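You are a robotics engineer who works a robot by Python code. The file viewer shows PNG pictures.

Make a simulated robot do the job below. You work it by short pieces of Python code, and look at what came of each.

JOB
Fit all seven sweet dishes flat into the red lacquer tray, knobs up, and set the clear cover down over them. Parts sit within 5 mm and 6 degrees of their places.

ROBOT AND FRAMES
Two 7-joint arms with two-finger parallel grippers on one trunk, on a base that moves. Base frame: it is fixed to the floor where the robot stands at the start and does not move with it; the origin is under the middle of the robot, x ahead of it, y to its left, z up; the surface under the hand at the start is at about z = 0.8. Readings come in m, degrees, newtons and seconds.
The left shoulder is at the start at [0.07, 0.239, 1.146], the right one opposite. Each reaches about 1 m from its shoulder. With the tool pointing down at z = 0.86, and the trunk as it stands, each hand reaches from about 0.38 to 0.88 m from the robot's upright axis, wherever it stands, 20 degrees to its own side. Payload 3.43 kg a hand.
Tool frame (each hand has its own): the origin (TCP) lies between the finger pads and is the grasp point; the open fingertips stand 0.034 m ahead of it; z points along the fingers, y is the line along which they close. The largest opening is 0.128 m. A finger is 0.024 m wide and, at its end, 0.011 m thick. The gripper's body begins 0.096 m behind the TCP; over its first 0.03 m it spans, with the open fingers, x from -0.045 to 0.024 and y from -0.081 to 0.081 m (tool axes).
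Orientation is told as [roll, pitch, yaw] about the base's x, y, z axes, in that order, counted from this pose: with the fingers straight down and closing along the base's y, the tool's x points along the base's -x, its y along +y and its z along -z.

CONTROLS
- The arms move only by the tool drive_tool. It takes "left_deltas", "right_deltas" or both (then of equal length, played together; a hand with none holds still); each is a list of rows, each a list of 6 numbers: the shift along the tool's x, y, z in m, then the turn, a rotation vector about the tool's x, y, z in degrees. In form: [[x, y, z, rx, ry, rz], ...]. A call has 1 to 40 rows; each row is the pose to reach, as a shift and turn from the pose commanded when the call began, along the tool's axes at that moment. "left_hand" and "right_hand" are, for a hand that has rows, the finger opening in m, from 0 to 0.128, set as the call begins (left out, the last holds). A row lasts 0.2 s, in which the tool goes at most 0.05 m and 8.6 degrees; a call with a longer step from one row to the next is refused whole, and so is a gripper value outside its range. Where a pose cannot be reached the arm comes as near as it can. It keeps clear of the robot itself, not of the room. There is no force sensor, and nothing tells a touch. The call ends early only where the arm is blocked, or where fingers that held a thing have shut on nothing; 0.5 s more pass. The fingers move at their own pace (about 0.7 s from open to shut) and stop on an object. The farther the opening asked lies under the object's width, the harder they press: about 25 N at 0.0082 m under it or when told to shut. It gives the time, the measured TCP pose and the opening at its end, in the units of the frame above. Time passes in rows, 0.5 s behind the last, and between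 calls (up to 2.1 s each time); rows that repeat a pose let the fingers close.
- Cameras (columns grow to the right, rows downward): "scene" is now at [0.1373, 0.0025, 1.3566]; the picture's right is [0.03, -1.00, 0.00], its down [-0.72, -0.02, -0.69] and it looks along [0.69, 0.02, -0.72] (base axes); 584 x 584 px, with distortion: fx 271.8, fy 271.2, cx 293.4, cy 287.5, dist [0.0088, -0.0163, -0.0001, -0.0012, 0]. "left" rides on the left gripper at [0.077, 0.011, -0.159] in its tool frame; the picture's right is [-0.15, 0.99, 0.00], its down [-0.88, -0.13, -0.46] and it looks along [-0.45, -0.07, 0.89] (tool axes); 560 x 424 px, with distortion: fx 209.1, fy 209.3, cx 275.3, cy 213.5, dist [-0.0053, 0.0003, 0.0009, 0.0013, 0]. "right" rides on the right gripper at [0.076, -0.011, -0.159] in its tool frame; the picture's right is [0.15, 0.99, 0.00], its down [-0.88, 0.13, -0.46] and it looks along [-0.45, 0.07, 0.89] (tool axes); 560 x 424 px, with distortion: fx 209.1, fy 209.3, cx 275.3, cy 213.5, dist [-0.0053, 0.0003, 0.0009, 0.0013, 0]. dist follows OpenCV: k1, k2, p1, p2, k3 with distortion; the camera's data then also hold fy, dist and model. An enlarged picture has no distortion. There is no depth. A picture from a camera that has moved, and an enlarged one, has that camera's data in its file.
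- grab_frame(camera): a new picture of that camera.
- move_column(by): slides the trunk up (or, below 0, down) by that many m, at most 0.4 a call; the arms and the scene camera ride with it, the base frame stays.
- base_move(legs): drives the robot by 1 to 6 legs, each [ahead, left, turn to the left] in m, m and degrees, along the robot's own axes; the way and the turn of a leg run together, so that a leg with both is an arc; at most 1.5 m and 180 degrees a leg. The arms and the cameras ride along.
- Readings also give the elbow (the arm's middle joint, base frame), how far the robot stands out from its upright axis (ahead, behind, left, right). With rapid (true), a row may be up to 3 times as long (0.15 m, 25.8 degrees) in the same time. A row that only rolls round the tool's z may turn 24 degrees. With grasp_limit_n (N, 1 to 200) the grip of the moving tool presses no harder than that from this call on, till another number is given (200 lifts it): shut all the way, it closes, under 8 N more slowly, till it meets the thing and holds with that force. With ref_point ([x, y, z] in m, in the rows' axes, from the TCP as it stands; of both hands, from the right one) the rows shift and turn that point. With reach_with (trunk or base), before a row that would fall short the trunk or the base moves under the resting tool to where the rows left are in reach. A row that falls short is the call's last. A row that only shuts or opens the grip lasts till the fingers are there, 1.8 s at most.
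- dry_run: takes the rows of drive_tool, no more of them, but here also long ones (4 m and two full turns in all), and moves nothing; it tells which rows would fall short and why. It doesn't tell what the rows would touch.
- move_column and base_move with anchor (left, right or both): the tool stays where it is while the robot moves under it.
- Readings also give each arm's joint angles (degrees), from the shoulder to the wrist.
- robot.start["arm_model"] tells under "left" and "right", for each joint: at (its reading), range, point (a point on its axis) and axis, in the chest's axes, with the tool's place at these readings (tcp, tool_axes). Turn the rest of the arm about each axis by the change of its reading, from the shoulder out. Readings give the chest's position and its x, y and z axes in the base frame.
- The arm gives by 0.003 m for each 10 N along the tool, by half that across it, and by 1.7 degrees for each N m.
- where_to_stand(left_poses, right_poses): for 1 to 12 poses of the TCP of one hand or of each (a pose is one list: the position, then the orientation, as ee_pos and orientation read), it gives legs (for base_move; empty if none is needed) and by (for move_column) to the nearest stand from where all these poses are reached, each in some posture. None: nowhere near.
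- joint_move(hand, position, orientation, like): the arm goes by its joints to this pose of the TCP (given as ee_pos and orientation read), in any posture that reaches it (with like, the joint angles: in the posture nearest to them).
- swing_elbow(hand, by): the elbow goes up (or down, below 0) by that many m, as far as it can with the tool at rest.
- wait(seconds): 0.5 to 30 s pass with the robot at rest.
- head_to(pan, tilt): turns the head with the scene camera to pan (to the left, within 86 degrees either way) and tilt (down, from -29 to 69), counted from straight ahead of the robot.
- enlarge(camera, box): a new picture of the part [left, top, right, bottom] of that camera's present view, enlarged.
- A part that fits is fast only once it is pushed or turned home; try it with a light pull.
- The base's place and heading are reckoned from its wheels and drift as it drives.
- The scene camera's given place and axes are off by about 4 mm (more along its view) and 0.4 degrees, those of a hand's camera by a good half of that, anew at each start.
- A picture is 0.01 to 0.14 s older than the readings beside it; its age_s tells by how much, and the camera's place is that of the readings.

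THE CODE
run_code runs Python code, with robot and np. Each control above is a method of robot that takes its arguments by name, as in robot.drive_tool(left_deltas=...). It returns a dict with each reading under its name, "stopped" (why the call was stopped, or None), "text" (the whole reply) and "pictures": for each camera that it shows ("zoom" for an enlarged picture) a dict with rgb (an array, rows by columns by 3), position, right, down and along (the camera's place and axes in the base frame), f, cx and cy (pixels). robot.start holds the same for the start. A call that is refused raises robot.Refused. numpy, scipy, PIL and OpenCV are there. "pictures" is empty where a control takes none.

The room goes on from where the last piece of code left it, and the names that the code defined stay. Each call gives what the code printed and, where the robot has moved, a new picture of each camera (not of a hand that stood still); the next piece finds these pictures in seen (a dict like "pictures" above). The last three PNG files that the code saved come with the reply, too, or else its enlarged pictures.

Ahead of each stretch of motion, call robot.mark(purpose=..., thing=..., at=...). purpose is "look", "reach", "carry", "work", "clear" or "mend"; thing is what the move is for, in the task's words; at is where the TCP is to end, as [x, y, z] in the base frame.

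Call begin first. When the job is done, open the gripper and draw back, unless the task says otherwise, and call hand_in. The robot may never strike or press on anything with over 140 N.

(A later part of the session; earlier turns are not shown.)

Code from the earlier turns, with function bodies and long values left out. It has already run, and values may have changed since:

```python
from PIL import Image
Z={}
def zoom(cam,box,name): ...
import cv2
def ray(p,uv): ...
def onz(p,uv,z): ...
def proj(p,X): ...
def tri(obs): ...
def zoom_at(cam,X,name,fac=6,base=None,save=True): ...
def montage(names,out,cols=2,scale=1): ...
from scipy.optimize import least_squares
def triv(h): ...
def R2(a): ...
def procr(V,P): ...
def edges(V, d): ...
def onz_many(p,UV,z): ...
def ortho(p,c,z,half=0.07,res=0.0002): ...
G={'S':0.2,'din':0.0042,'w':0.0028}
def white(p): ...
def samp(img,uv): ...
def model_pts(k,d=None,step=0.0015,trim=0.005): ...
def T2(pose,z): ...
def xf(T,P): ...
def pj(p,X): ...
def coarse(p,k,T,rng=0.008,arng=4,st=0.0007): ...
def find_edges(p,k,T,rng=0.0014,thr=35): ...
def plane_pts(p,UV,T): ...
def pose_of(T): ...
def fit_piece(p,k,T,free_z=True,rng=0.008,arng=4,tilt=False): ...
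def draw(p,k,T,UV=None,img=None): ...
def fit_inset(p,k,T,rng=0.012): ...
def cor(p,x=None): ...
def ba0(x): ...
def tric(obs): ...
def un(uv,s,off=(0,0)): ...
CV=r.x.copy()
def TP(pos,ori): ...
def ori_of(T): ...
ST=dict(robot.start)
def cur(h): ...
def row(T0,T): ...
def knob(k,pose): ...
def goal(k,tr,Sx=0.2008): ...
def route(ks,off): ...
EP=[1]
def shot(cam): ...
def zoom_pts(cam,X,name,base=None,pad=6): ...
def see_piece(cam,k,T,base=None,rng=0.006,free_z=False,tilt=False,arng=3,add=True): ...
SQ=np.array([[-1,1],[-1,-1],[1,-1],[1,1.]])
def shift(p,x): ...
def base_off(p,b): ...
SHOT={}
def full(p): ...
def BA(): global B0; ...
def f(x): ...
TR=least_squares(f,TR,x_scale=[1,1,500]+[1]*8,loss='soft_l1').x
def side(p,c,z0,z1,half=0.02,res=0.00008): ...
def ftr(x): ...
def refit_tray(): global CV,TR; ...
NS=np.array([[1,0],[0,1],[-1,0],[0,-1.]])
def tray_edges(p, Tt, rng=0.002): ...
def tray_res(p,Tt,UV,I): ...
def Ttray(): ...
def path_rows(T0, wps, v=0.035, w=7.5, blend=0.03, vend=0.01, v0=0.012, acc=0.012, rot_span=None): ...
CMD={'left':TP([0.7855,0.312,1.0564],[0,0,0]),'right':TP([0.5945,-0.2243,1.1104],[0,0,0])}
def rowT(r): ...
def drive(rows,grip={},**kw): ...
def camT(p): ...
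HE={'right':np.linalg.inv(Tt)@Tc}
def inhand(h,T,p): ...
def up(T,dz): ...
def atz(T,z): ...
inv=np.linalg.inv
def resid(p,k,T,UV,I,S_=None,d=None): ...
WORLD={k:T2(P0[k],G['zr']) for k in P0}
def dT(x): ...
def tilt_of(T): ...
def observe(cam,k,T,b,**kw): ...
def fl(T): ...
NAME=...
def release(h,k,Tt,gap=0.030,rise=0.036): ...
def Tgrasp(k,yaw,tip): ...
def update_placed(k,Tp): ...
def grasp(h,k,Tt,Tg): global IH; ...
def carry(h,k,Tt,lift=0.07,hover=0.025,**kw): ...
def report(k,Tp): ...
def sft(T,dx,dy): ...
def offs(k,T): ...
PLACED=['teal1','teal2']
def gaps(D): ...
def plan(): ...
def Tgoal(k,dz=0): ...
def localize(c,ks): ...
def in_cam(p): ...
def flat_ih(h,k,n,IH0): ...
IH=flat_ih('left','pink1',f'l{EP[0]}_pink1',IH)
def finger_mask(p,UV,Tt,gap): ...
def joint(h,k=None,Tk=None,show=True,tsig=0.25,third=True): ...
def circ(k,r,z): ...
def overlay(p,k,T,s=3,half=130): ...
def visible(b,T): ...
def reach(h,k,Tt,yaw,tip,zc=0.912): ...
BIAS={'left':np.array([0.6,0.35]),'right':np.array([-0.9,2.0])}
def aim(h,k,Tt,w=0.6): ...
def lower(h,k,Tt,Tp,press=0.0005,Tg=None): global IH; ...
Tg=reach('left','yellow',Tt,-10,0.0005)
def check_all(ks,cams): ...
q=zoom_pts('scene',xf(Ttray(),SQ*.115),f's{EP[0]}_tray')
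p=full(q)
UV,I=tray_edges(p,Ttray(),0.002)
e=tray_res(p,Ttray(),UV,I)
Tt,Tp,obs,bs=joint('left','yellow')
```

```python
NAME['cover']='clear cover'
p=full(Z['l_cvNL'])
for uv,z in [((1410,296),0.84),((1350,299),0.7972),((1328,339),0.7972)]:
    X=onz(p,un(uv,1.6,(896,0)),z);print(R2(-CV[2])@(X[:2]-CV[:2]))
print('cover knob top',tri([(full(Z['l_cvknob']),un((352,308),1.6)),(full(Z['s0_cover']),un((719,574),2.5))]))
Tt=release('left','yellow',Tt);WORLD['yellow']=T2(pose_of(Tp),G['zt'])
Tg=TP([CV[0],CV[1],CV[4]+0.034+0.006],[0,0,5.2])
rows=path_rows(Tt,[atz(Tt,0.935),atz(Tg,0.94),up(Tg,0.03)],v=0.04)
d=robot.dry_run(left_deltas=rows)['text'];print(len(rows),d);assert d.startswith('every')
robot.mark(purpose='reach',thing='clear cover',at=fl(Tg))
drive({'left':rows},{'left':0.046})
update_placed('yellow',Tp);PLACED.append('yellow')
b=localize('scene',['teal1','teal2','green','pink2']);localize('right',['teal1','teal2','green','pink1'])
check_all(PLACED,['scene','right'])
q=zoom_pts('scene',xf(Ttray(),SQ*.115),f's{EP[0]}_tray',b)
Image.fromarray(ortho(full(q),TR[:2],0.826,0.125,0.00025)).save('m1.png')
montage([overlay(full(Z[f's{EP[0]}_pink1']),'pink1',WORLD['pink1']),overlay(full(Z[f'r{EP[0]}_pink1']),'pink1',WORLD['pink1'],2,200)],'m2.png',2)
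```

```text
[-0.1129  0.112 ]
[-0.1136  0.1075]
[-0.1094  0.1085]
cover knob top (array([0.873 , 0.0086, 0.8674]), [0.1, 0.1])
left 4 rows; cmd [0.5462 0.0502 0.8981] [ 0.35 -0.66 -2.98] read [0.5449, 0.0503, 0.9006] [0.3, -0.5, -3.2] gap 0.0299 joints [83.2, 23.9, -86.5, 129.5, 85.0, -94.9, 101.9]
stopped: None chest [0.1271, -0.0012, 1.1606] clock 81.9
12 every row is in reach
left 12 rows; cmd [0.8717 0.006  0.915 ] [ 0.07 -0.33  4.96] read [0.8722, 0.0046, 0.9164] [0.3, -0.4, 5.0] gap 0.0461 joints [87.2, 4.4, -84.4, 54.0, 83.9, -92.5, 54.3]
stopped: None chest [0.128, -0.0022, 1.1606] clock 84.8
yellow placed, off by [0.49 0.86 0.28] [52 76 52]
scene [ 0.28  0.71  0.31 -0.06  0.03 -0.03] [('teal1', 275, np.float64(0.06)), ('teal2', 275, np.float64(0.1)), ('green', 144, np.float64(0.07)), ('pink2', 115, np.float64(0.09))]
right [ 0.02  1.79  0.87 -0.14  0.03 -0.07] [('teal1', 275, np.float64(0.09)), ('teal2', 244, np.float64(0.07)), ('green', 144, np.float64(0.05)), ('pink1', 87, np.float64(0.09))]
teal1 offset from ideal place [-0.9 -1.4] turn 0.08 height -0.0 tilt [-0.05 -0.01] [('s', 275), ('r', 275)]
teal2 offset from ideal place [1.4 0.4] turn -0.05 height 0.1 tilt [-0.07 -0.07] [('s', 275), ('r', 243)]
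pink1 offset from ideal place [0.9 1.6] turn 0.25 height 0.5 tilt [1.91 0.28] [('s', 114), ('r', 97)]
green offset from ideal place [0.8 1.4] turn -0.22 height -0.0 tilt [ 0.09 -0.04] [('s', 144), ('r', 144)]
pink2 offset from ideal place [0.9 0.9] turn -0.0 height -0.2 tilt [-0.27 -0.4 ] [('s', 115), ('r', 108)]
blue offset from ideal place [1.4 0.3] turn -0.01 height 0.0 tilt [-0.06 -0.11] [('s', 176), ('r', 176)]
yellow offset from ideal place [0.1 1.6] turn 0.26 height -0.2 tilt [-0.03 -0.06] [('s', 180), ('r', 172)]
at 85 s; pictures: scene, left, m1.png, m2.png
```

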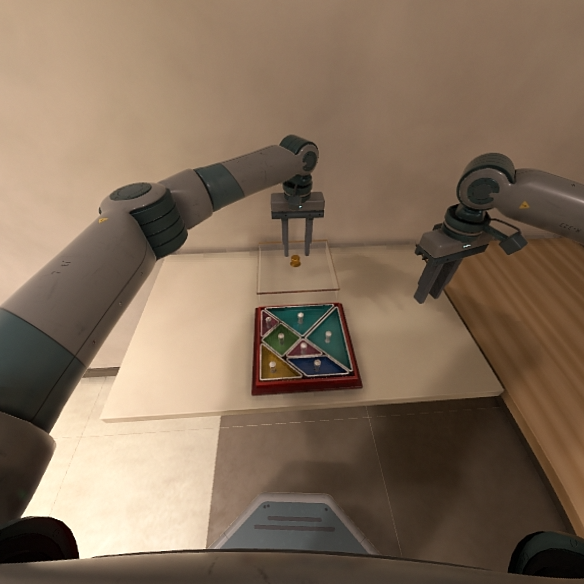

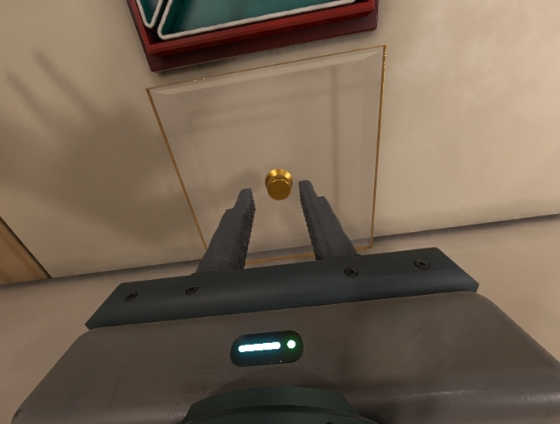

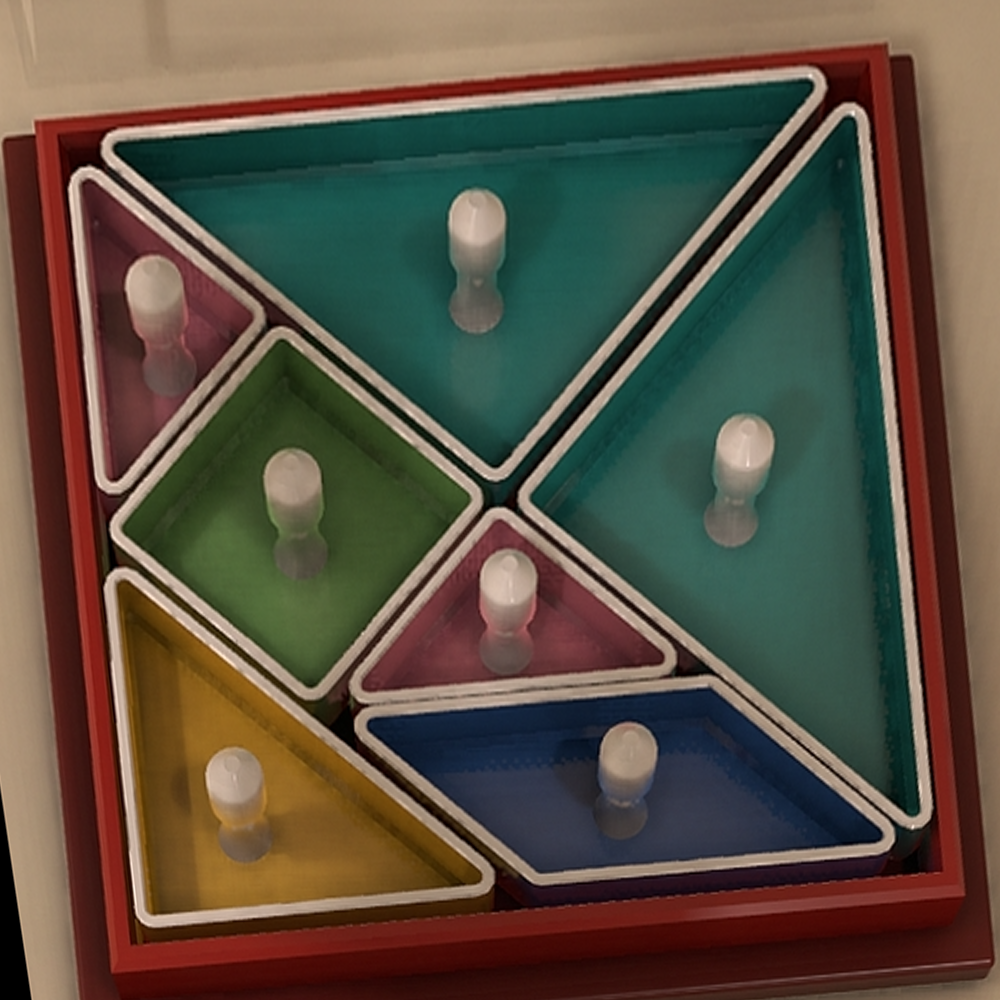

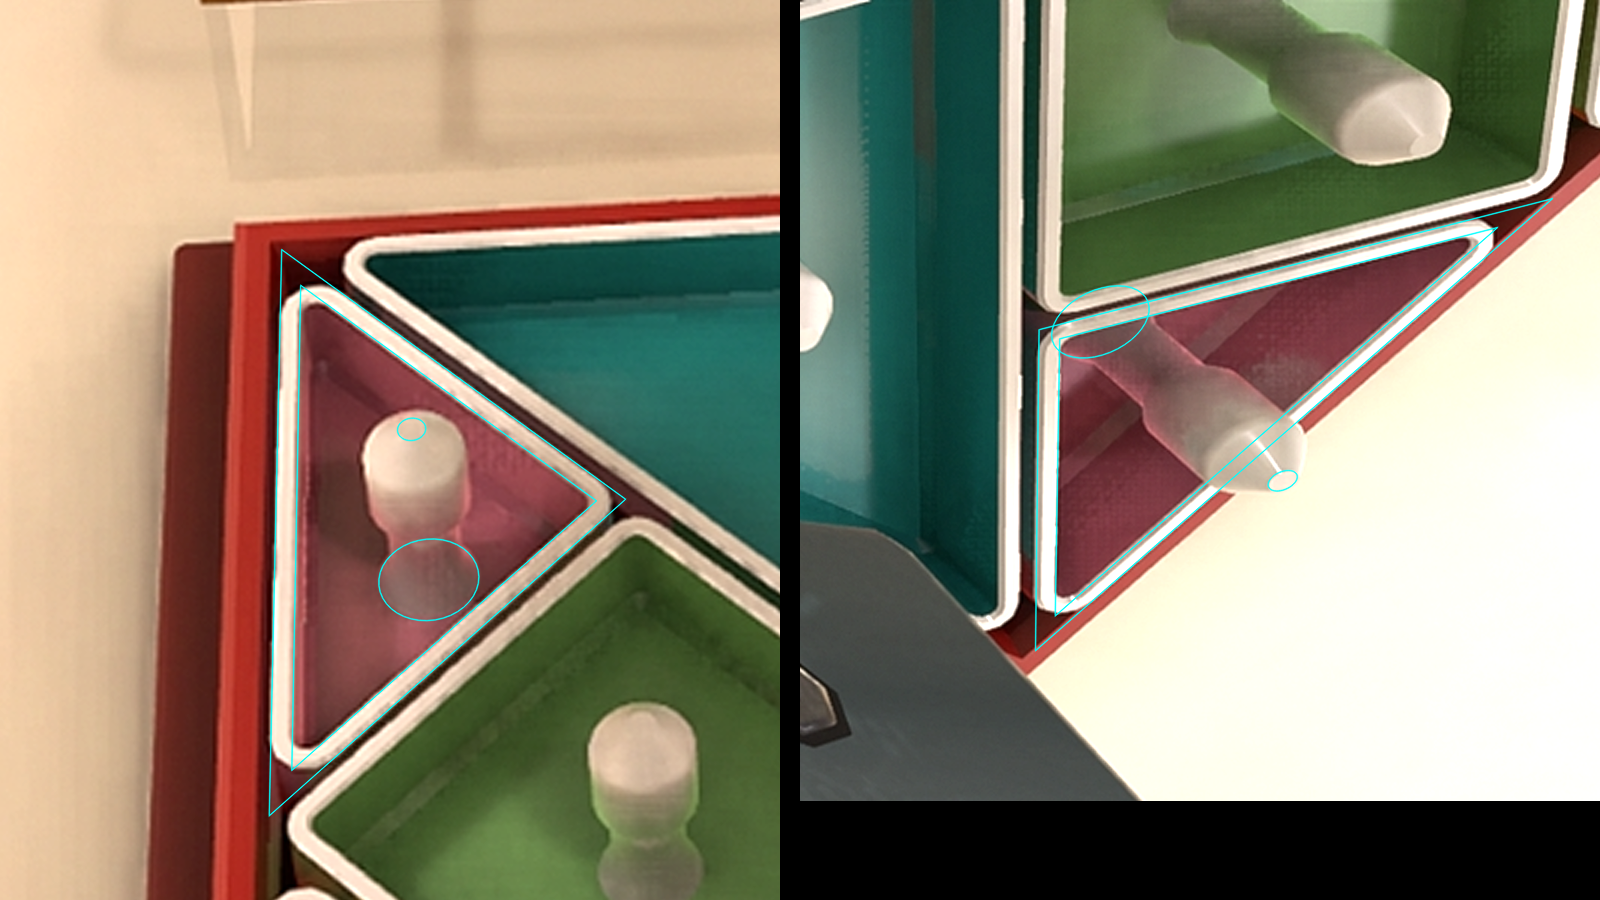

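```python
CD=np.array([0.1123,0.0005,0.006])   # outer half size, band thickness, band height
def band_corners(cd): H,t,h=cd;return np.array([[H,0],[H-t,0],[H-t,-h],[H,-h]])
def band_edges(p,T,rng=0.003,cd=None):
    cd=CD if cd is None else cd
    rgb=cv2.GaussianBlur(p['rgb'].astype(np.float32),(0,0),0.6);out=[]
    for i,n in enumerate(NS):
        t=np.array([-n[1],n[0]])
        for a in np.arange(-.105,.105,.003):
            X=xf(T,[[*(n*r+t*a),z] for r,z in band_corners(cd)]+[[*(n*cd[0]+t*(a+.002)),0]])
            if ((X-p['position'])@p['along']).min()<0.03: continue
            uv=proj(p,X);e=uv[4]-uv[0];e/=np.linalg.norm(e);m=np.array([-e[1],e[0]])
            w=(uv[:4]-uv[0])@m;c=uv[0]+m*(w.max()+w.min())/2;hw=(w.max()-w.min())/2
            R=rng*p['f']/((X[0]-p['position'])@p['along'])
            s=np.arange(-R-hw-5,R+hw+5,0.25);U=c+s[:,None]*m
            Bv=samp(rgb[...,2],U)
            if np.isnan(Bv).any(): continue
            Rv=samp(rgb[...,0],U);Gv=samp(rgb[...,1],U)
            bg=min(Bv[:8].mean(),Bv[-8:].mean());j=Bv.argmin()
            if bg<70 or Bv[j]>0.55*bg or Gv[j]<0.42*Rv[j]*0.5 or Rv[j]<1.8*Bv[j]: continue
            thr=(np.median(np.r_[Bv[:12],Bv[-12:]])+Bv[j])/2
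            l=j;r=j
            while l>0 and Bv[l]<thr: l-=1
            while r<len(s)-1 and Bv[r]<thr: r+=1
            if l==0 or r==len(s)-1 or abs((s[r]-s[l])/2-hw)>max(2.0,0.4*hw): continue
            sl=s[l]+.25*(Bv[l]-thr)/(Bv[l]-Bv[l+1]);sr=s[r]-.25*(Bv[r]-thr)/(Bv[r]-Bv[r-1])
            out.append([*(c+sl*m),*(c+sr*m),i])
    return np.array(out).reshape(-1,5)
def band_res(p,T,E,cd=None):
    cd=CD if cd is None else cd
    n=NS[E[:,4].astype(int)];c=(p['position']-T[:3,3])@T[:3,:3];cr=n@c[:2];K=band_corners(cd)
    A=np.arctan2(K[None,:,0]-cr[:,None],c[2]-K[None,:,1]);dist=np.hypot(cd[0]-cr,c[2]);ang=[]
    for UV in(E[:,:2],E[:,2:4]):
        D=(((UV[:,0]-p['cx'])/p['f'])[:,None]*p['right']+((UV[:,1]-p['cy'])/p['f'])[:,None]*p['down']+p['along'])@T[:3,:3]
        ang.append(np.arctan2((D[:,:2]*n).sum(1),-D[:,2]))
    a0,a1=np.minimum(*ang),np.maximum(*ang)
    return ((a0+a1)/2-(A.min(1)+A.max(1))/2)*dist*1e3,((a1-a0)-(A.max(1)-A.min(1)))*dist*1e3
def cover_views(c,T,b=None,whole=False):
    b=shot(c) if b is None else b;L=[]
    if whole: return [zoom_pts(c,xf(T,SQ*.113),f'{c[0]}{EP[0]}_cv',b)]
    for j,s_ in enumerate(SQ):
        L.append(zoom_pts(c,xf(T,[s_*.113,s_*[.113,.01],s_*[.01,.113]]),f'{c[0]}{EP[0]}_cv{j}',b))
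    return L
TC=T2(CV,CV[4]);bl=shot('left')
views=cover_views('scene',TC,whole=True)+[Z['s0_cover'],Z['l_cvNL']]+cover_views('left',TC,bl)
o_t2=observe('left','teal2',WORLD['teal2'],bl)
def cam_of(q,x): return shift(cor(q),x) if (q['cam'],q['ep'])==('left',EP[0]) else full(q)
x=np.r_[np.zeros(6),CV[0]*1e3,CV[1]*1e3,CV[2],CV[4]*1e3,CD*1e3]
def unp(x): return T2([x[6]/1e3,x[7]/1e3,x[8]],x[9]/1e3),x[10:13]/1e3
for it in range(3):
    T,cd=unp(x);Es=[band_edges(cam_of(q,x[:6]),T,0.004 if it==0 else 0.0015,cd) for q in views]
    def f(x):
        T,cd=unp(x);r=[x[:6]/[1.5,1.5,1.5,.15,.15,.15],resid(cam_of(o_t2[0],x[:6]),'teal2',WORLD['teal2'],o_t2[2],o_t2[3])/.35]
        for q,E in zip(views,Es):
            if len(E): a,b_=band_res(cam_of(q,x[:6]),T,E,cd);r+=[a/.3,b_/.8]
        return np.concatenate(r)
    x=least_squares(f,x,loss='soft_l1').x
TC,CD=unp(x);print(x.round(2));SHOT[('left',EP[0])]=x[:6].copy()
for q,E in zip(views,Es):
    if len(E):
        a,b_=band_res(full(q),TC,E);print(q['cam'],q['ep'],[(i,int((E[:,4]==i).sum()),a[E[:,4]==i].mean().round(2).item(),a[E[:,4]==i].std().round(2).item(),b_[E[:,4]==i].mean().round(2).item()) for i in range(4) if (E[:,4]==i).any()])
Tt=camT(shift(cor(bl),x[:6]))@inv(HE['left']);print('tool',Tt[:3,3],ori_of(Tt),(Tt[:3,3]-CMD['left'][:3,3])*1e3)
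zoom_pts('left',xf(TC,[[-.11,.11,-.02]]),'l_cA',bl);zoom_pts('left',xf(TC,[[-.11,-.11,-.02]]),'l_cB',bl)
def enh(im): 
    f=cv2.GaussianBlur(im.astype(np.float32),(0,0),0.8);return np.clip((f-np.median(f,axis=(0,1)))*3.5+128,0,255).astype(np.uint8)
montage([enh(Z['l_cB']['rgb']),enh(Z['l_cA']['rgb'])],'m1.png',2,1.6)
zr0=G['zr'];G['zr']=TC[2,3]
montage([side(full(Z['s0_cover']),TC[:2,3],TC[2,3]-.015,TC[2,3]+.038,half=0.022),side(full(views[0]),TC[:2,3],TC[2,3]-.015,TC[2,3]+.038,half=0.022)],'m2.png',2);G['zr']=zr0
```

```text
[  0.94  -0.36  -1.12  -0.03   0.22  -0.05 872.63   8.72   5.18 843.6
 112.13   0.32   5.29]
scene 44 [(0, 55, 0.06, 0.12, -0.05), (1, 8, -0.12, 0.03, 0.13), (2, 70, 0.06, 0.04, 0.04), (3, 26, -0.03, 0.03, 0.07)]
scene 0 [(0, 70, 0.06, 0.03, 0.13), (1, 6, -0.14, 0.03, 0.21), (2, 70, 0.03, 0.03, -0.02), (3, 46, -0.07, 0.04, 0.17)]
left 26 [(1, 10, -0.5, 0.02, 0.12), (2, 7, -0.39, 0.02, -0.31)]
left 44 [(1, 33, -0.01, 0.02, -0.08), (2, 37, 0.02, 0.03, -0.03)]
left 44 [(2, 16, 0.09, 0.05, -0.07), (3, 34, 0.0, 0.03, -0.01)]
left 44 [(0, 20, -0.02, 0.03, -0.23), (3, 25, -0.07, 0.06, -0.09)]
left 44 [(0, 23, 0.09, 0.12, -0.36), (1, 33, -0.0, 0.07, 0.04)]
tool [0.8739 0.0055 0.9133] [ 0.2832 -0.1534  4.9144] [ 2.2682 -0.5368 -1.6784]
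at 85 s; pictures: m1.png, m2.png
```

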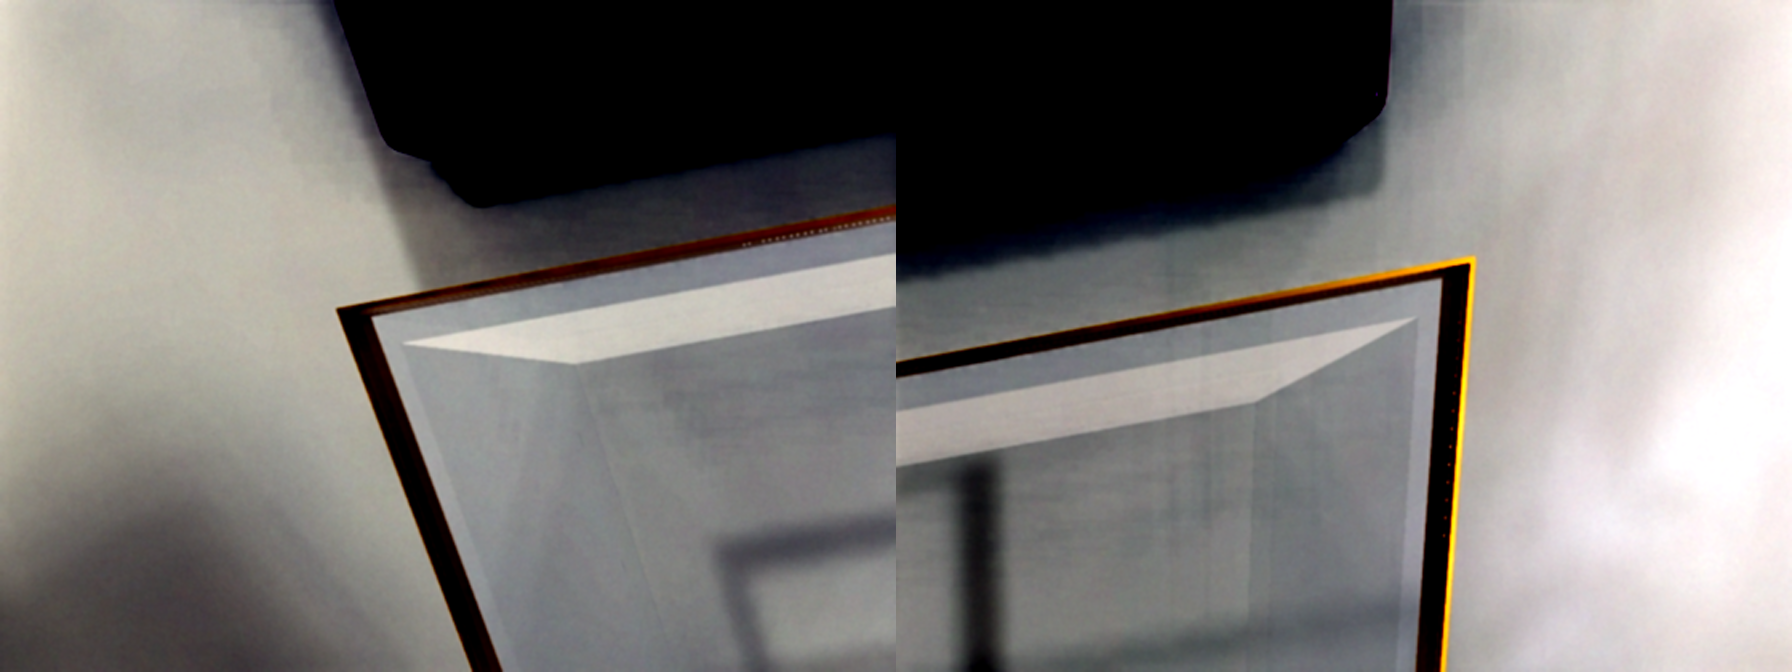

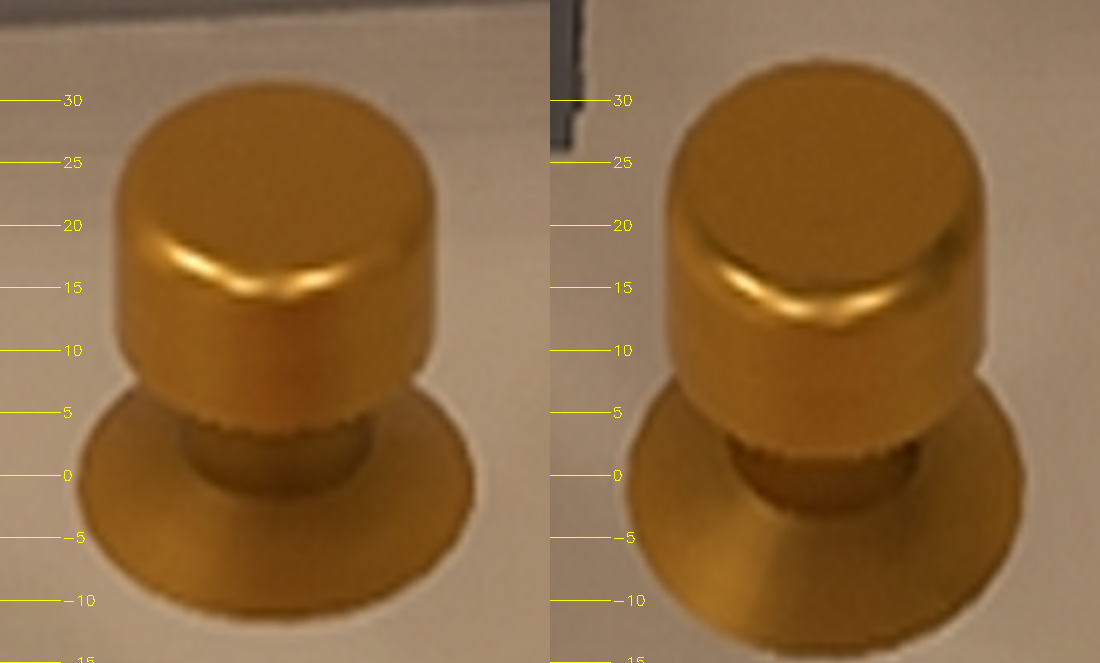

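```python
for n,uv,off in[('l_cB',(576,365),(0,0)),('l_cA',(1256,401),(896,0))]:
    print('inner corner',(inv(TC)@np.r_[onz(full(Z[n]),un(uv,1.6,off),0.7972),1])[:3])
def cover_joint(T0=None,rest=False,third=True):
    h='left';cams=['left','scene']+(['right'] if third else []);bs={c:shot(c) for c in cams};obs=[]
    if T0 is None: T0=camT(cor(bs[h]))@inv(HE[h])@IH
    for c in cams:
        for kk,T in WORLD.items():
            if not visible(bs[c],T): continue
            try:
                o=observe(c,kk,T,bs[c])
                if len(o[2])>30: obs.append(o)
            except Exception: pass
    V=cover_views('left',T0,bs['left'])+cover_views('scene',T0,bs['scene'],True)+(cover_views('right',T0,bs['right']) if third else [])
    sgm={c:np.array([.5,.5,.3,.03,.03,.03]) if c=='scene' else np.array([1.3,1.3,1.3,.14,.14,.14]) for c in cams};n0=6*len(cams)
    def parts(x): return {c:x[6*i:6*i+6] for i,c in enumerate(cams)},T0@dT(x[n0:])
    Es=[np.zeros((0,5))]*len(V)
    def f(x):
        sh,T=parts(x);r=[sh[c]/sgm[c] for c in sh]+[x[n0:]/([10,10,.1,.05,.05,5] if rest else [10,10,10,5,5,5])]
        for q,kk,UV,I,_ in obs:
            if len(I)>8: r.append(resid(shift(cor(q),sh[q['cam']]),kk,WORLD[kk],UV,I)/0.4)
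        for q,E in zip(V,Es):
            if len(E): r.append(band_res(shift(cor(q),sh[q['cam']]),T,E)[0]/0.3)
        return np.concatenate(r)
    npri=n0+6
    def rho(z):
        out=np.stack([z,np.ones_like(z),np.zeros_like(z)]);c=0.7;t=1+z[npri:]/c
        out[0,npri:]=c*np.log(t);out[1,npri:]=1/t;out[2,npri:]=-1/(c*t*t);return out
    x=np.zeros(n0+6)
    for it in range(3):
        sh,T=parts(x);Es=[band_edges(shift(cor(q),sh[q['cam']]),T,[0.005,0.0015,0.001][it]) for q in V]
        if it:
            Tt=camT(shift(cor(bs[h]),sh[h]))@inv(HE[h])
            for o in obs:
                p=shift(cor(o[0]),sh[o[0]['cam']]);UV,I=find_edges(p,o[1],WORLD[o[1]],0.0008,thr=25)
                if len(I): m=finger_mask(p,UV,Tt,ST['left_finger_gap']);UV,I=UV[m],I[m]
                o[2],o[3]=UV,I
        r=least_squares(f,x,loss=rho if it else 'soft_l1');x=r.x
    sh,T=parts(x);sd=np.sqrt(np.diag(np.linalg.pinv(r.jac.T@r.jac)))
    for c in sh: SHOT[(c,EP[0])]=sh[c].copy()
    print('; '.join(f"{q['cam'][0]}:{kk} n{len(I)} {np.sqrt((resid(full(q),kk,WORLD[kk],UV,I)**2).mean()):.2f}" for q,kk,UV,I,_ in obs if len(I)>8))
    print('; '.join(f"{q['cam'][0]}:band {np.bincount(E[:,4].astype(int),minlength=4)} {np.median(np.abs(band_res(full(q),T,E)[0])):.2f}" for q,E in zip(V,Es) if len(E)))
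    Tt=camT(shift(cor(bs[h]),sh[h]))@inv(HE[h])
    print('tool',Tt[:3,3],ori_of(Tt).round(2),'minus cmd',((Tt[:3,3]-CMD[h][:3,3])*1e3).round(1))
    print('cover',pose_of(T),round(T[2,3],4),'tilt',tilt_of(T),'sd',sd[n0:].round(2))
    ims=[]
    for c in cams:
        q=cover_views(c,T,bs[c],True)[0];im=q['rgb'].copy()
        cv2.polylines(im,[(proj(full(q),xf(T,SQ*CD[0]))*16).astype(np.int32)],True,(0,255,255),1,cv2.LINE_AA,4);ims.append(im)
    montage(ims,'m1.png',3,1.1)
    return Tt,T,bs
Tg=TP([TC[0,3]+0.0004,TC[1,3]-0.0004,TC[2,3]+0.034+0.0045],[0,0,5.2])
drive({'left':path_rows(Tt,[Tg],vend=0.005)})
drive({'left':[[0.]*6]},{'left':0.0})
Tt,Tc_,bs=cover_joint(TC,rest=True,third=False);IH=inv(Tt)@Tc_;print(IH)
```

```text
inner corner [-0.1088 -0.1091 -0.0464]
inner corner [-0.1089  0.1097 -0.0464]
left 3 rows; cmd [0.8709 0.0087 0.8838] [-0.22 -0.17  5.24] read [0.8706, 0.0081, 0.8865] [-0.1, -0.4, 5.0] gap 0.0461 joints [85.6, 5.2, -86.6, 54.9, 84.3, -89.4, 54.5]
stopped: None chest [0.128, -0.0022, 1.1603] clock 86.0
left 1 rows; cmd [0.8709 0.0087 0.8838] [-0.22 -0.17  5.24] read [0.8708, 0.0084, 0.8863] [-0.1, -0.4, 5.1] gap 0.0252 joints [85.6, 5.1, -86.6, 54.6, 84.4, -89.4, 54.4]
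stopped: None chest [0.1278, -0.0021, 1.1603] clock 87.0
s:blue n176 0.07; s:green n144 0.10; s:yellow n180 0.14; s:pink1 n115 0.22; s:pink2 n115 0.11; s:teal1 n275 0.06; s:teal2 n275 0.10
l:band [ 0 33 38  0] 0.04; l:band [ 0  0 14 34] 0.05; l:band [ 0  0  0 29] 0.10; l:band [ 0 28  0  0] 0.02; s:band [55  9 69 31] 0.04
tool [0.8727 0.0089 0.883 ] [-0.05 -0.15  4.96] minus cmd [ 1.8  0.1 -0.7]
cover [0.8724 0.0087 5.1976] 0.8436 tilt [ 0.04 -0.07] sd [0.12 0.08 0.09 0.04 0.03 0.05]
[[-1.      0.0041 -0.0013  0.0004]
 [ 0.0041  1.     -0.0015 -0.0001]
 [ 0.0013 -0.0015 -1.      0.0394]
 [ 0.      0.      0.      1.    ]]
at 87 s; pictures: scene, left, m1.png
```

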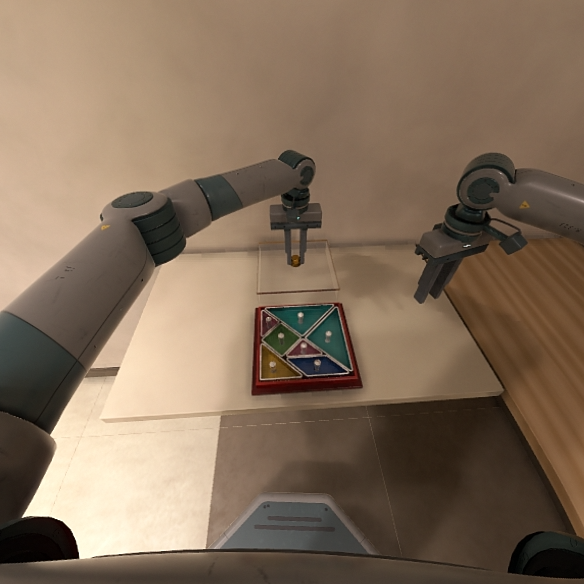

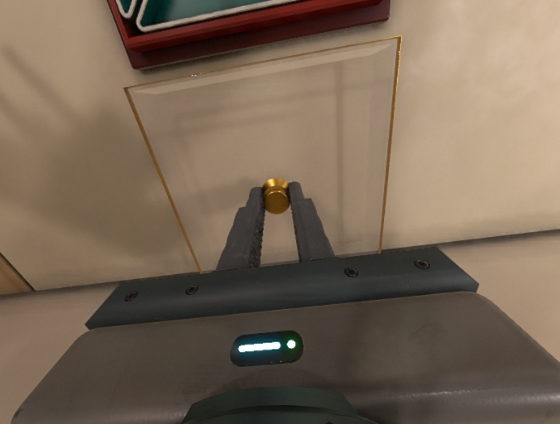

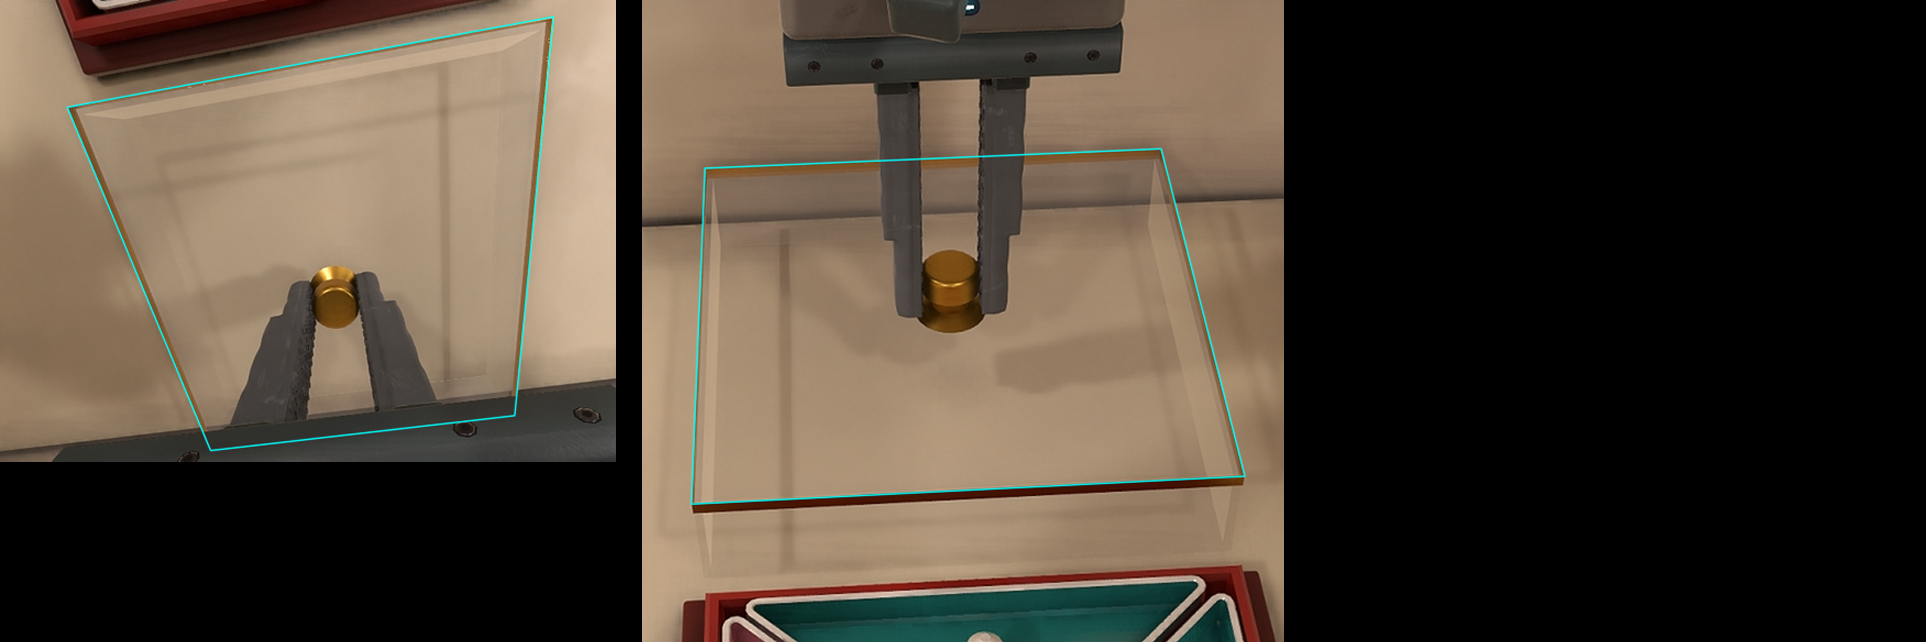

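```python
TCG=T2(TR,TC[2,3]+0.0101)
Th=up(TCG,0.028)@inv(IH)
rows=path_rows(Tt,[up(Tt,0.076),atz(Th,Tt[2,3]+0.076),Th],v=0.03,v0=0.008,vend=0.006,acc=0.009,blend=0.028)
d=robot.dry_run(left_deltas=rows)['text'];print(len(rows),d);assert d.startswith('every')
robot.mark(purpose='carry',thing='clear cover',at=fl(TCG@inv(IH)))
drive({'left':rows})
Tt,Tc_,bs=cover_joint();print(inv(Tt)@Tc_)
def crep(T): print('cover top off',((pose_of(T)-pose_of(TCG))*[1e3,1e3,1]).round(2),'bottom off',((xf(T,[0,0,-.0464])[:2]-TR[:2])*1e3).round(2),'height',round((T[2,3]-TCG[2,3])*1e3,1))
crep(Tc_)
```

```text
15 every row is in reach
left 15 rows; cmd [ 0.6225 -0.0149  0.9218] [-0.25 -0.11  5.26] read [0.6223, -0.0147, 0.9237] [0.0, -0.1, 5.0] gap 0.0252 joints [86.3, 15.7, -84.7, 111.0, 87.9, -95.3, 100.2]
stopped: None chest [0.1271, -0.0014, 1.1564] clock 90.5
l:blue n176 0.14; l:green n108 0.07; l:yellow n180 0.11; l:pink1 n115 0.09; l:pink2 n115 0.14; l:teal1 n190 0.09; l:teal2 n65 0.16; s:blue n168 0.08; s:green n144 0.10; s:yellow n174 0.08; s:pink1 n115 0.13; s:pink2 n114 0.11; s:teal1 n270 0.08; s:teal2 n211 0.17; r:blue n167 0.18; r:green n113 0.11; r:yellow n173 0.12; r:pink1 n57 0.10; r:pink2 n94 0.25; r:teal1 n211 0.36; r:teal2 n176 0.10
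l:band [ 0 33 40  0] 0.06; l:band [ 0  0 39 34] 0.05; l:band [ 0  0  0 31] 0.01; l:band [ 0 30  0  0] 0.09; s:band [10  5 21 70] 0.09; r:band [ 0 10  0  5] 0.10; r:band [ 0  0 31 20] 0.02; r:band [ 0  0  0 26] 0.11; r:band [ 0 23  0  0] 0.02
tool [ 0.6227 -0.0142  0.9214] [-0.06  0.06  5.07] minus cmd [ 0.2  0.7 -0.3]
cover [ 0.6224 -0.0141  5.3119] 0.882 tilt [-0.05  0.19] sd [0.04 0.04 0.04 0.03 0.04 0.02]
[[-1.      0.0042 -0.0022  0.0002]
 [ 0.0042  1.     -0.0005  0.0001]
 [ 0.0022 -0.0005 -1.      0.0395]
 [ 0.      0.      0.      1.    ]]
cover top off [-1.55 -0.28  0.09] bottom off [-1.71 -0.32] height 28.3
at 91 s; pictures: scene, left, m1.png
```

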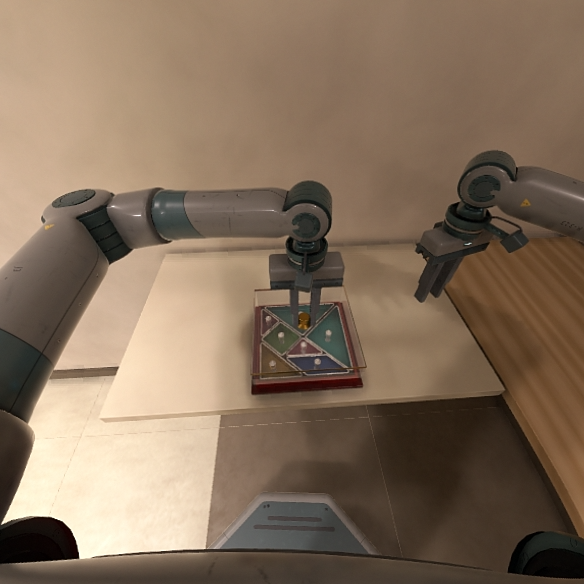

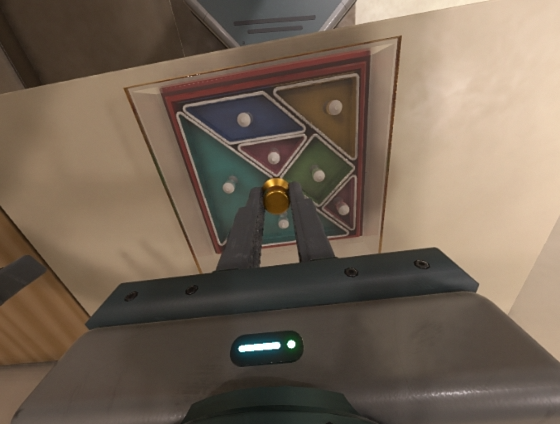

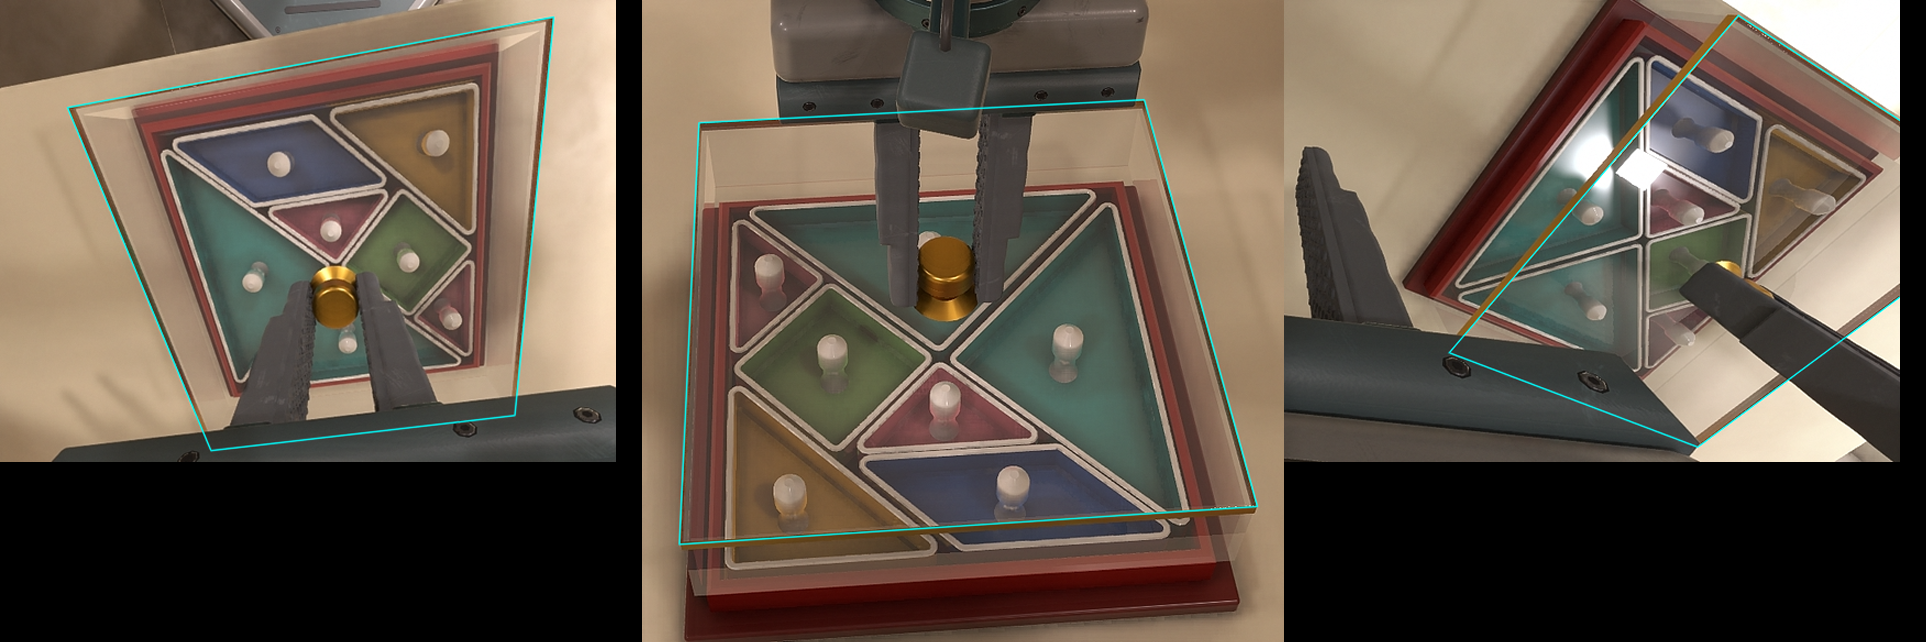

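```python
IH=inv(Tt)@Tc_;Tg=sft(TCG,-0.35,0.1)
drive({'left':[row(Tt,up(Tg,z)@inv(IH)) for z in(0.024,0.019,0.014,0.008,0.003,-0.0012)]})
Tt,Tc_,bs=cover_joint();crep(Tc_);print((inv(Tt)@Tc_)[:3,3])
```

```text
left 6 rows; cmd [ 0.6237 -0.0146  0.8923] [-0.21 -0.3   5.17] read [0.6233, -0.0161, 0.8946] [-0.1, -0.2, 5.0] gap 0.0252 joints [83.9, 15.7, -86.4, 110.7, 84.7, -93.8, 99.7]
stopped: None chest [0.127, -0.0012, 1.1565] clock 92.1
l:blue n176 0.18; l:green n108 0.10; l:yellow n180 0.12; l:pink1 n112 0.17; l:pink2 n115 0.22; l:teal1 n189 0.10; l:teal2 n63 0.20; s:blue n176 0.07; s:green n132 0.11; s:yellow n180 0.12; s:pink1 n98 0.17; s:pink2 n113 0.17; s:teal1 n245 0.06; s:teal2 n166 0.17; r:blue n176 0.18; r:green n88 0.11; r:yellow n173 0.13; r:pink1 n52 0.08; r:pink2 n104 0.27; r:teal1 n191 0.31; r:teal2 n180 0.13
l:band [ 0 33 33  0] 0.06; l:band [ 0  0 39 34] 0.06; l:band [ 0  0  0 31] 0.04; l:band [ 0 30  0  0] 0.19; s:band [10  1  0 70] 0.04; r:band [ 0 23 20  0] 0.02; r:band [ 0  0 33 20] 0.04; r:band [ 2  0  0 23] 0.04; r:band [ 0 23  0  0] 0.05
tool [ 0.6243 -0.0144  0.893 ] [-0.08 -0.09  5.06] minus cmd [0.6 0.2 0.8]
cover [ 0.6241 -0.0142  5.302 ] 0.8537 tilt [-0.1  -0.02] sd [0.05 0.04 0.04 0.03 0.04 0.02]
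cover top off [ 0.19 -0.4   0.08] bottom off [ 0.21 -0.48] height -0.0
[0.0002 0.0002 0.0394]
at 92 s; pictures: scene, left, m1.png
```

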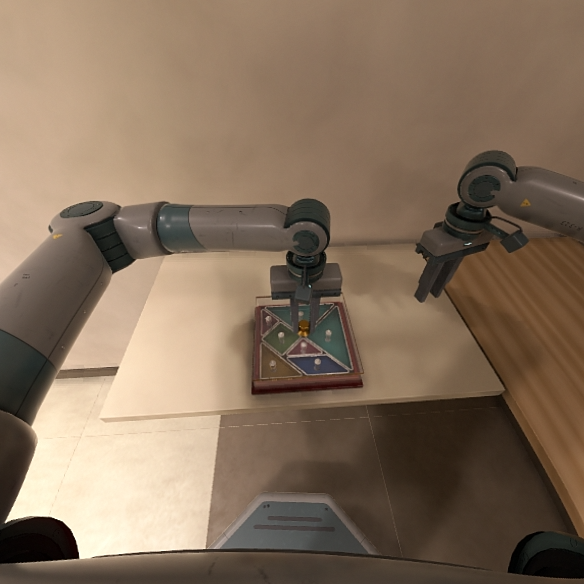

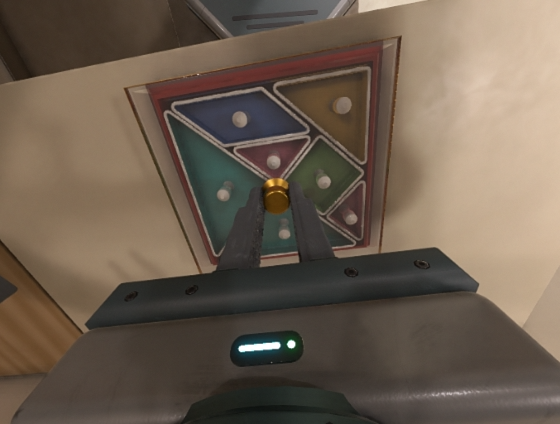

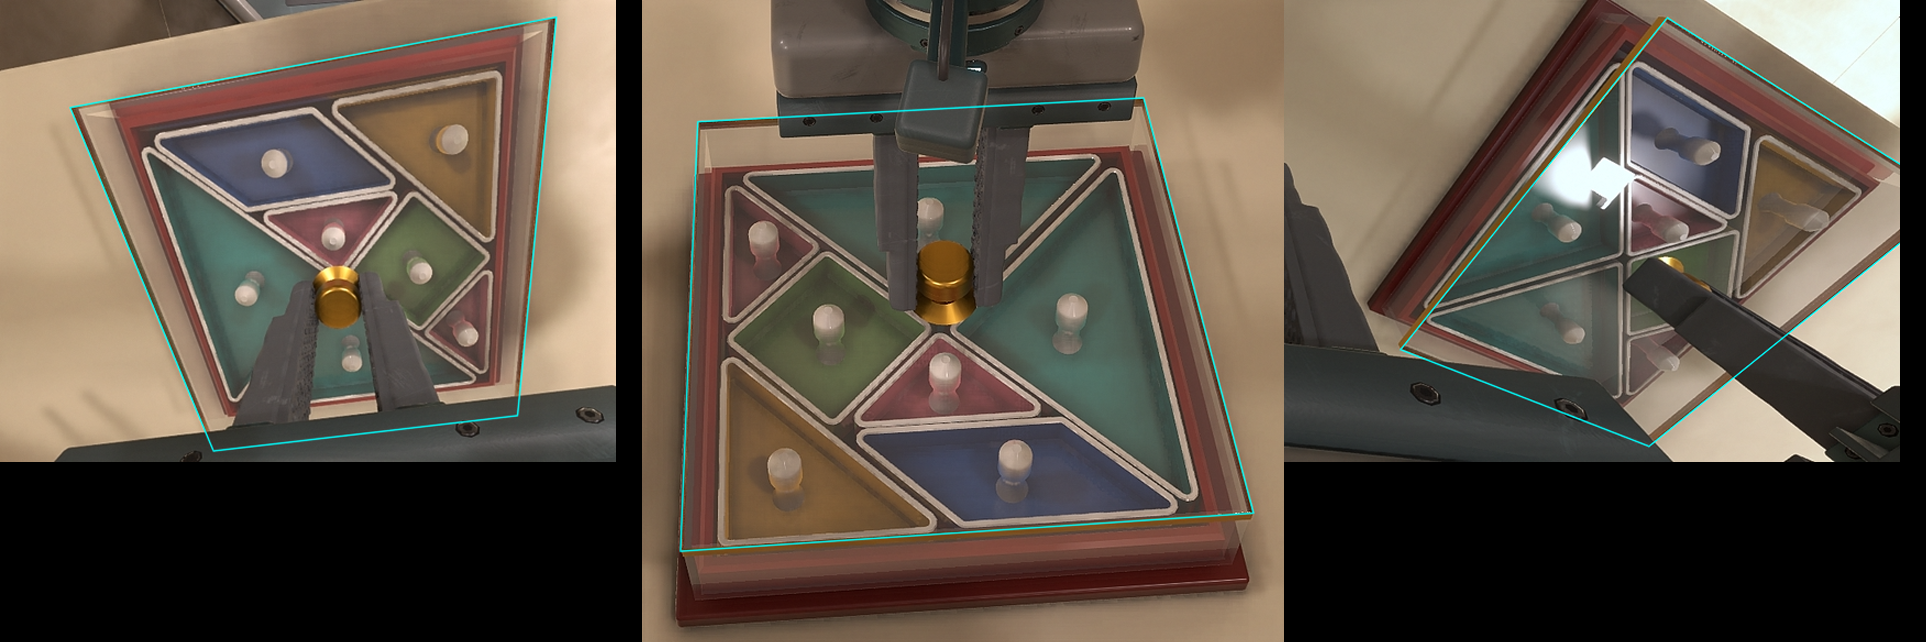

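```python
Tend=TP([0.66,0.19,0.98],[0,0,5])
rows=[[0.]*6]+path_rows(Tt,[up(Tt,0.075),Tend],v=0.04,v0=0.008)
d=robot.dry_run(left_deltas=rows)['text'];print(d);assert d.startswith('every')
robot.mark(purpose='clear',thing='clear cover',at=fl(Tend))
drive({'left':rows},{'left':0.06})
Tt,Tc_,bs=cover_joint(Tc_);crep(Tc_)
check_all(PLACED,['scene','left','right'])
q=zoom_pts('scene',xf(Ttray(),SQ*.125),'final',bs['scene'])
montage(['final'],'m2.png',1,1.8)
```

```text
every row is in reach
left 11 rows; cmd [0.6587 0.19   0.979 ] [-0.14 -0.21  5.11] read [0.6597, 0.1897, 0.9802] [-0.1, -0.1, 5.0] gap 0.0603 joints [89.3, 41.8, -78.8, 115.7, 93.9, -99.7, 79.3]
stopped: None chest [0.1271, -0.0011, 1.1564] clock 95.1
l:blue n176 0.11; l:green n144 0.07; l:yellow n180 0.07; l:pink1 n115 0.14; l:pink2 n115 0.26; l:teal1 n250 0.11; l:teal2 n269 0.06; s:blue n176 0.06; s:green n144 0.13; s:yellow n180 0.16; s:pink1 n115 0.18; s:pink2 n115 0.13; s:teal1 n267 0.06; s:teal2 n252 0.13; r:blue n174 0.15; r:green n136 0.12; r:yellow n175 0.15; r:pink1 n89 0.08; r:pink2 n104 0.28; r:teal1 n243 0.35; r:teal2 n208 0.18
l:band [ 0 14 39  0] 0.06; l:band [ 0  0 37 29] 0.04; l:band [36  0  0 34] 0.03; l:band [43 19  0  0] 0.03; s:band [70  5  0 70] 0.04; r:band [ 0 16 20  0] 0.06; r:band [ 0  0 34 20] 0.05; r:band [ 3  0  0 21] 0.22; r:band [ 0 27  0  0] 0.03
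tool [0.6617 0.1899 0.9786] [-0.03 -0.03  5.07] minus cmd [ 3.  -0.1 -0.4]
cover [ 0.6241 -0.0143  5.2562] 0.8536 tilt [-0.03  0.02] sd [0.04 0.04 0.04 0.02 0.04 0.02]
cover top off [ 0.16 -0.52  0.04] bottom off [ 0.15 -0.55] height -0.1
teal1 offset from ideal place [-1.  -1.5] turn 0.1 height 0.0 tilt [ 0.07 -0.01] [('s', 267), ('l', 250), ('r', 245)]
teal2 offset from ideal place [1.3 0.5] turn 0.14 height 0.2 tilt [ 0.3  -0.25] [('s', 251), ('l', 269), ('r', 239)]
pink1 offset from ideal place [1.1 1.7] turn 0.19 height 0.2 tilt [ 1.09 -0.47] [('s', 114), ('l', 114), ('r', 87)]
green offset from ideal place [0.7 1.3] turn -0.2 height 0.0 tilt [ 0.08 -0.05] [('s', 144), ('l', 144), ('r', 135)]
pink2 offset from ideal place [0.6 0.8] turn 0.09 height 0.1 tilt [0.07 0.21] [('s', 115), ('l', 115), ('r', 104)]
blue offset from ideal place [1.5 0.3] turn 0.06 height 0.0 tilt [ 0.07 -0.18] [('s', 176), ('l', 176), ('r', 165)]
yellow offset from ideal place [-0.   1.5] turn 0.24 height -0.0 tilt [0.04 0.04] [('s', 180), ('l', 179), ('r', 174)]
at 95 s; pictures: scene, left, m1.png, m2.png
```

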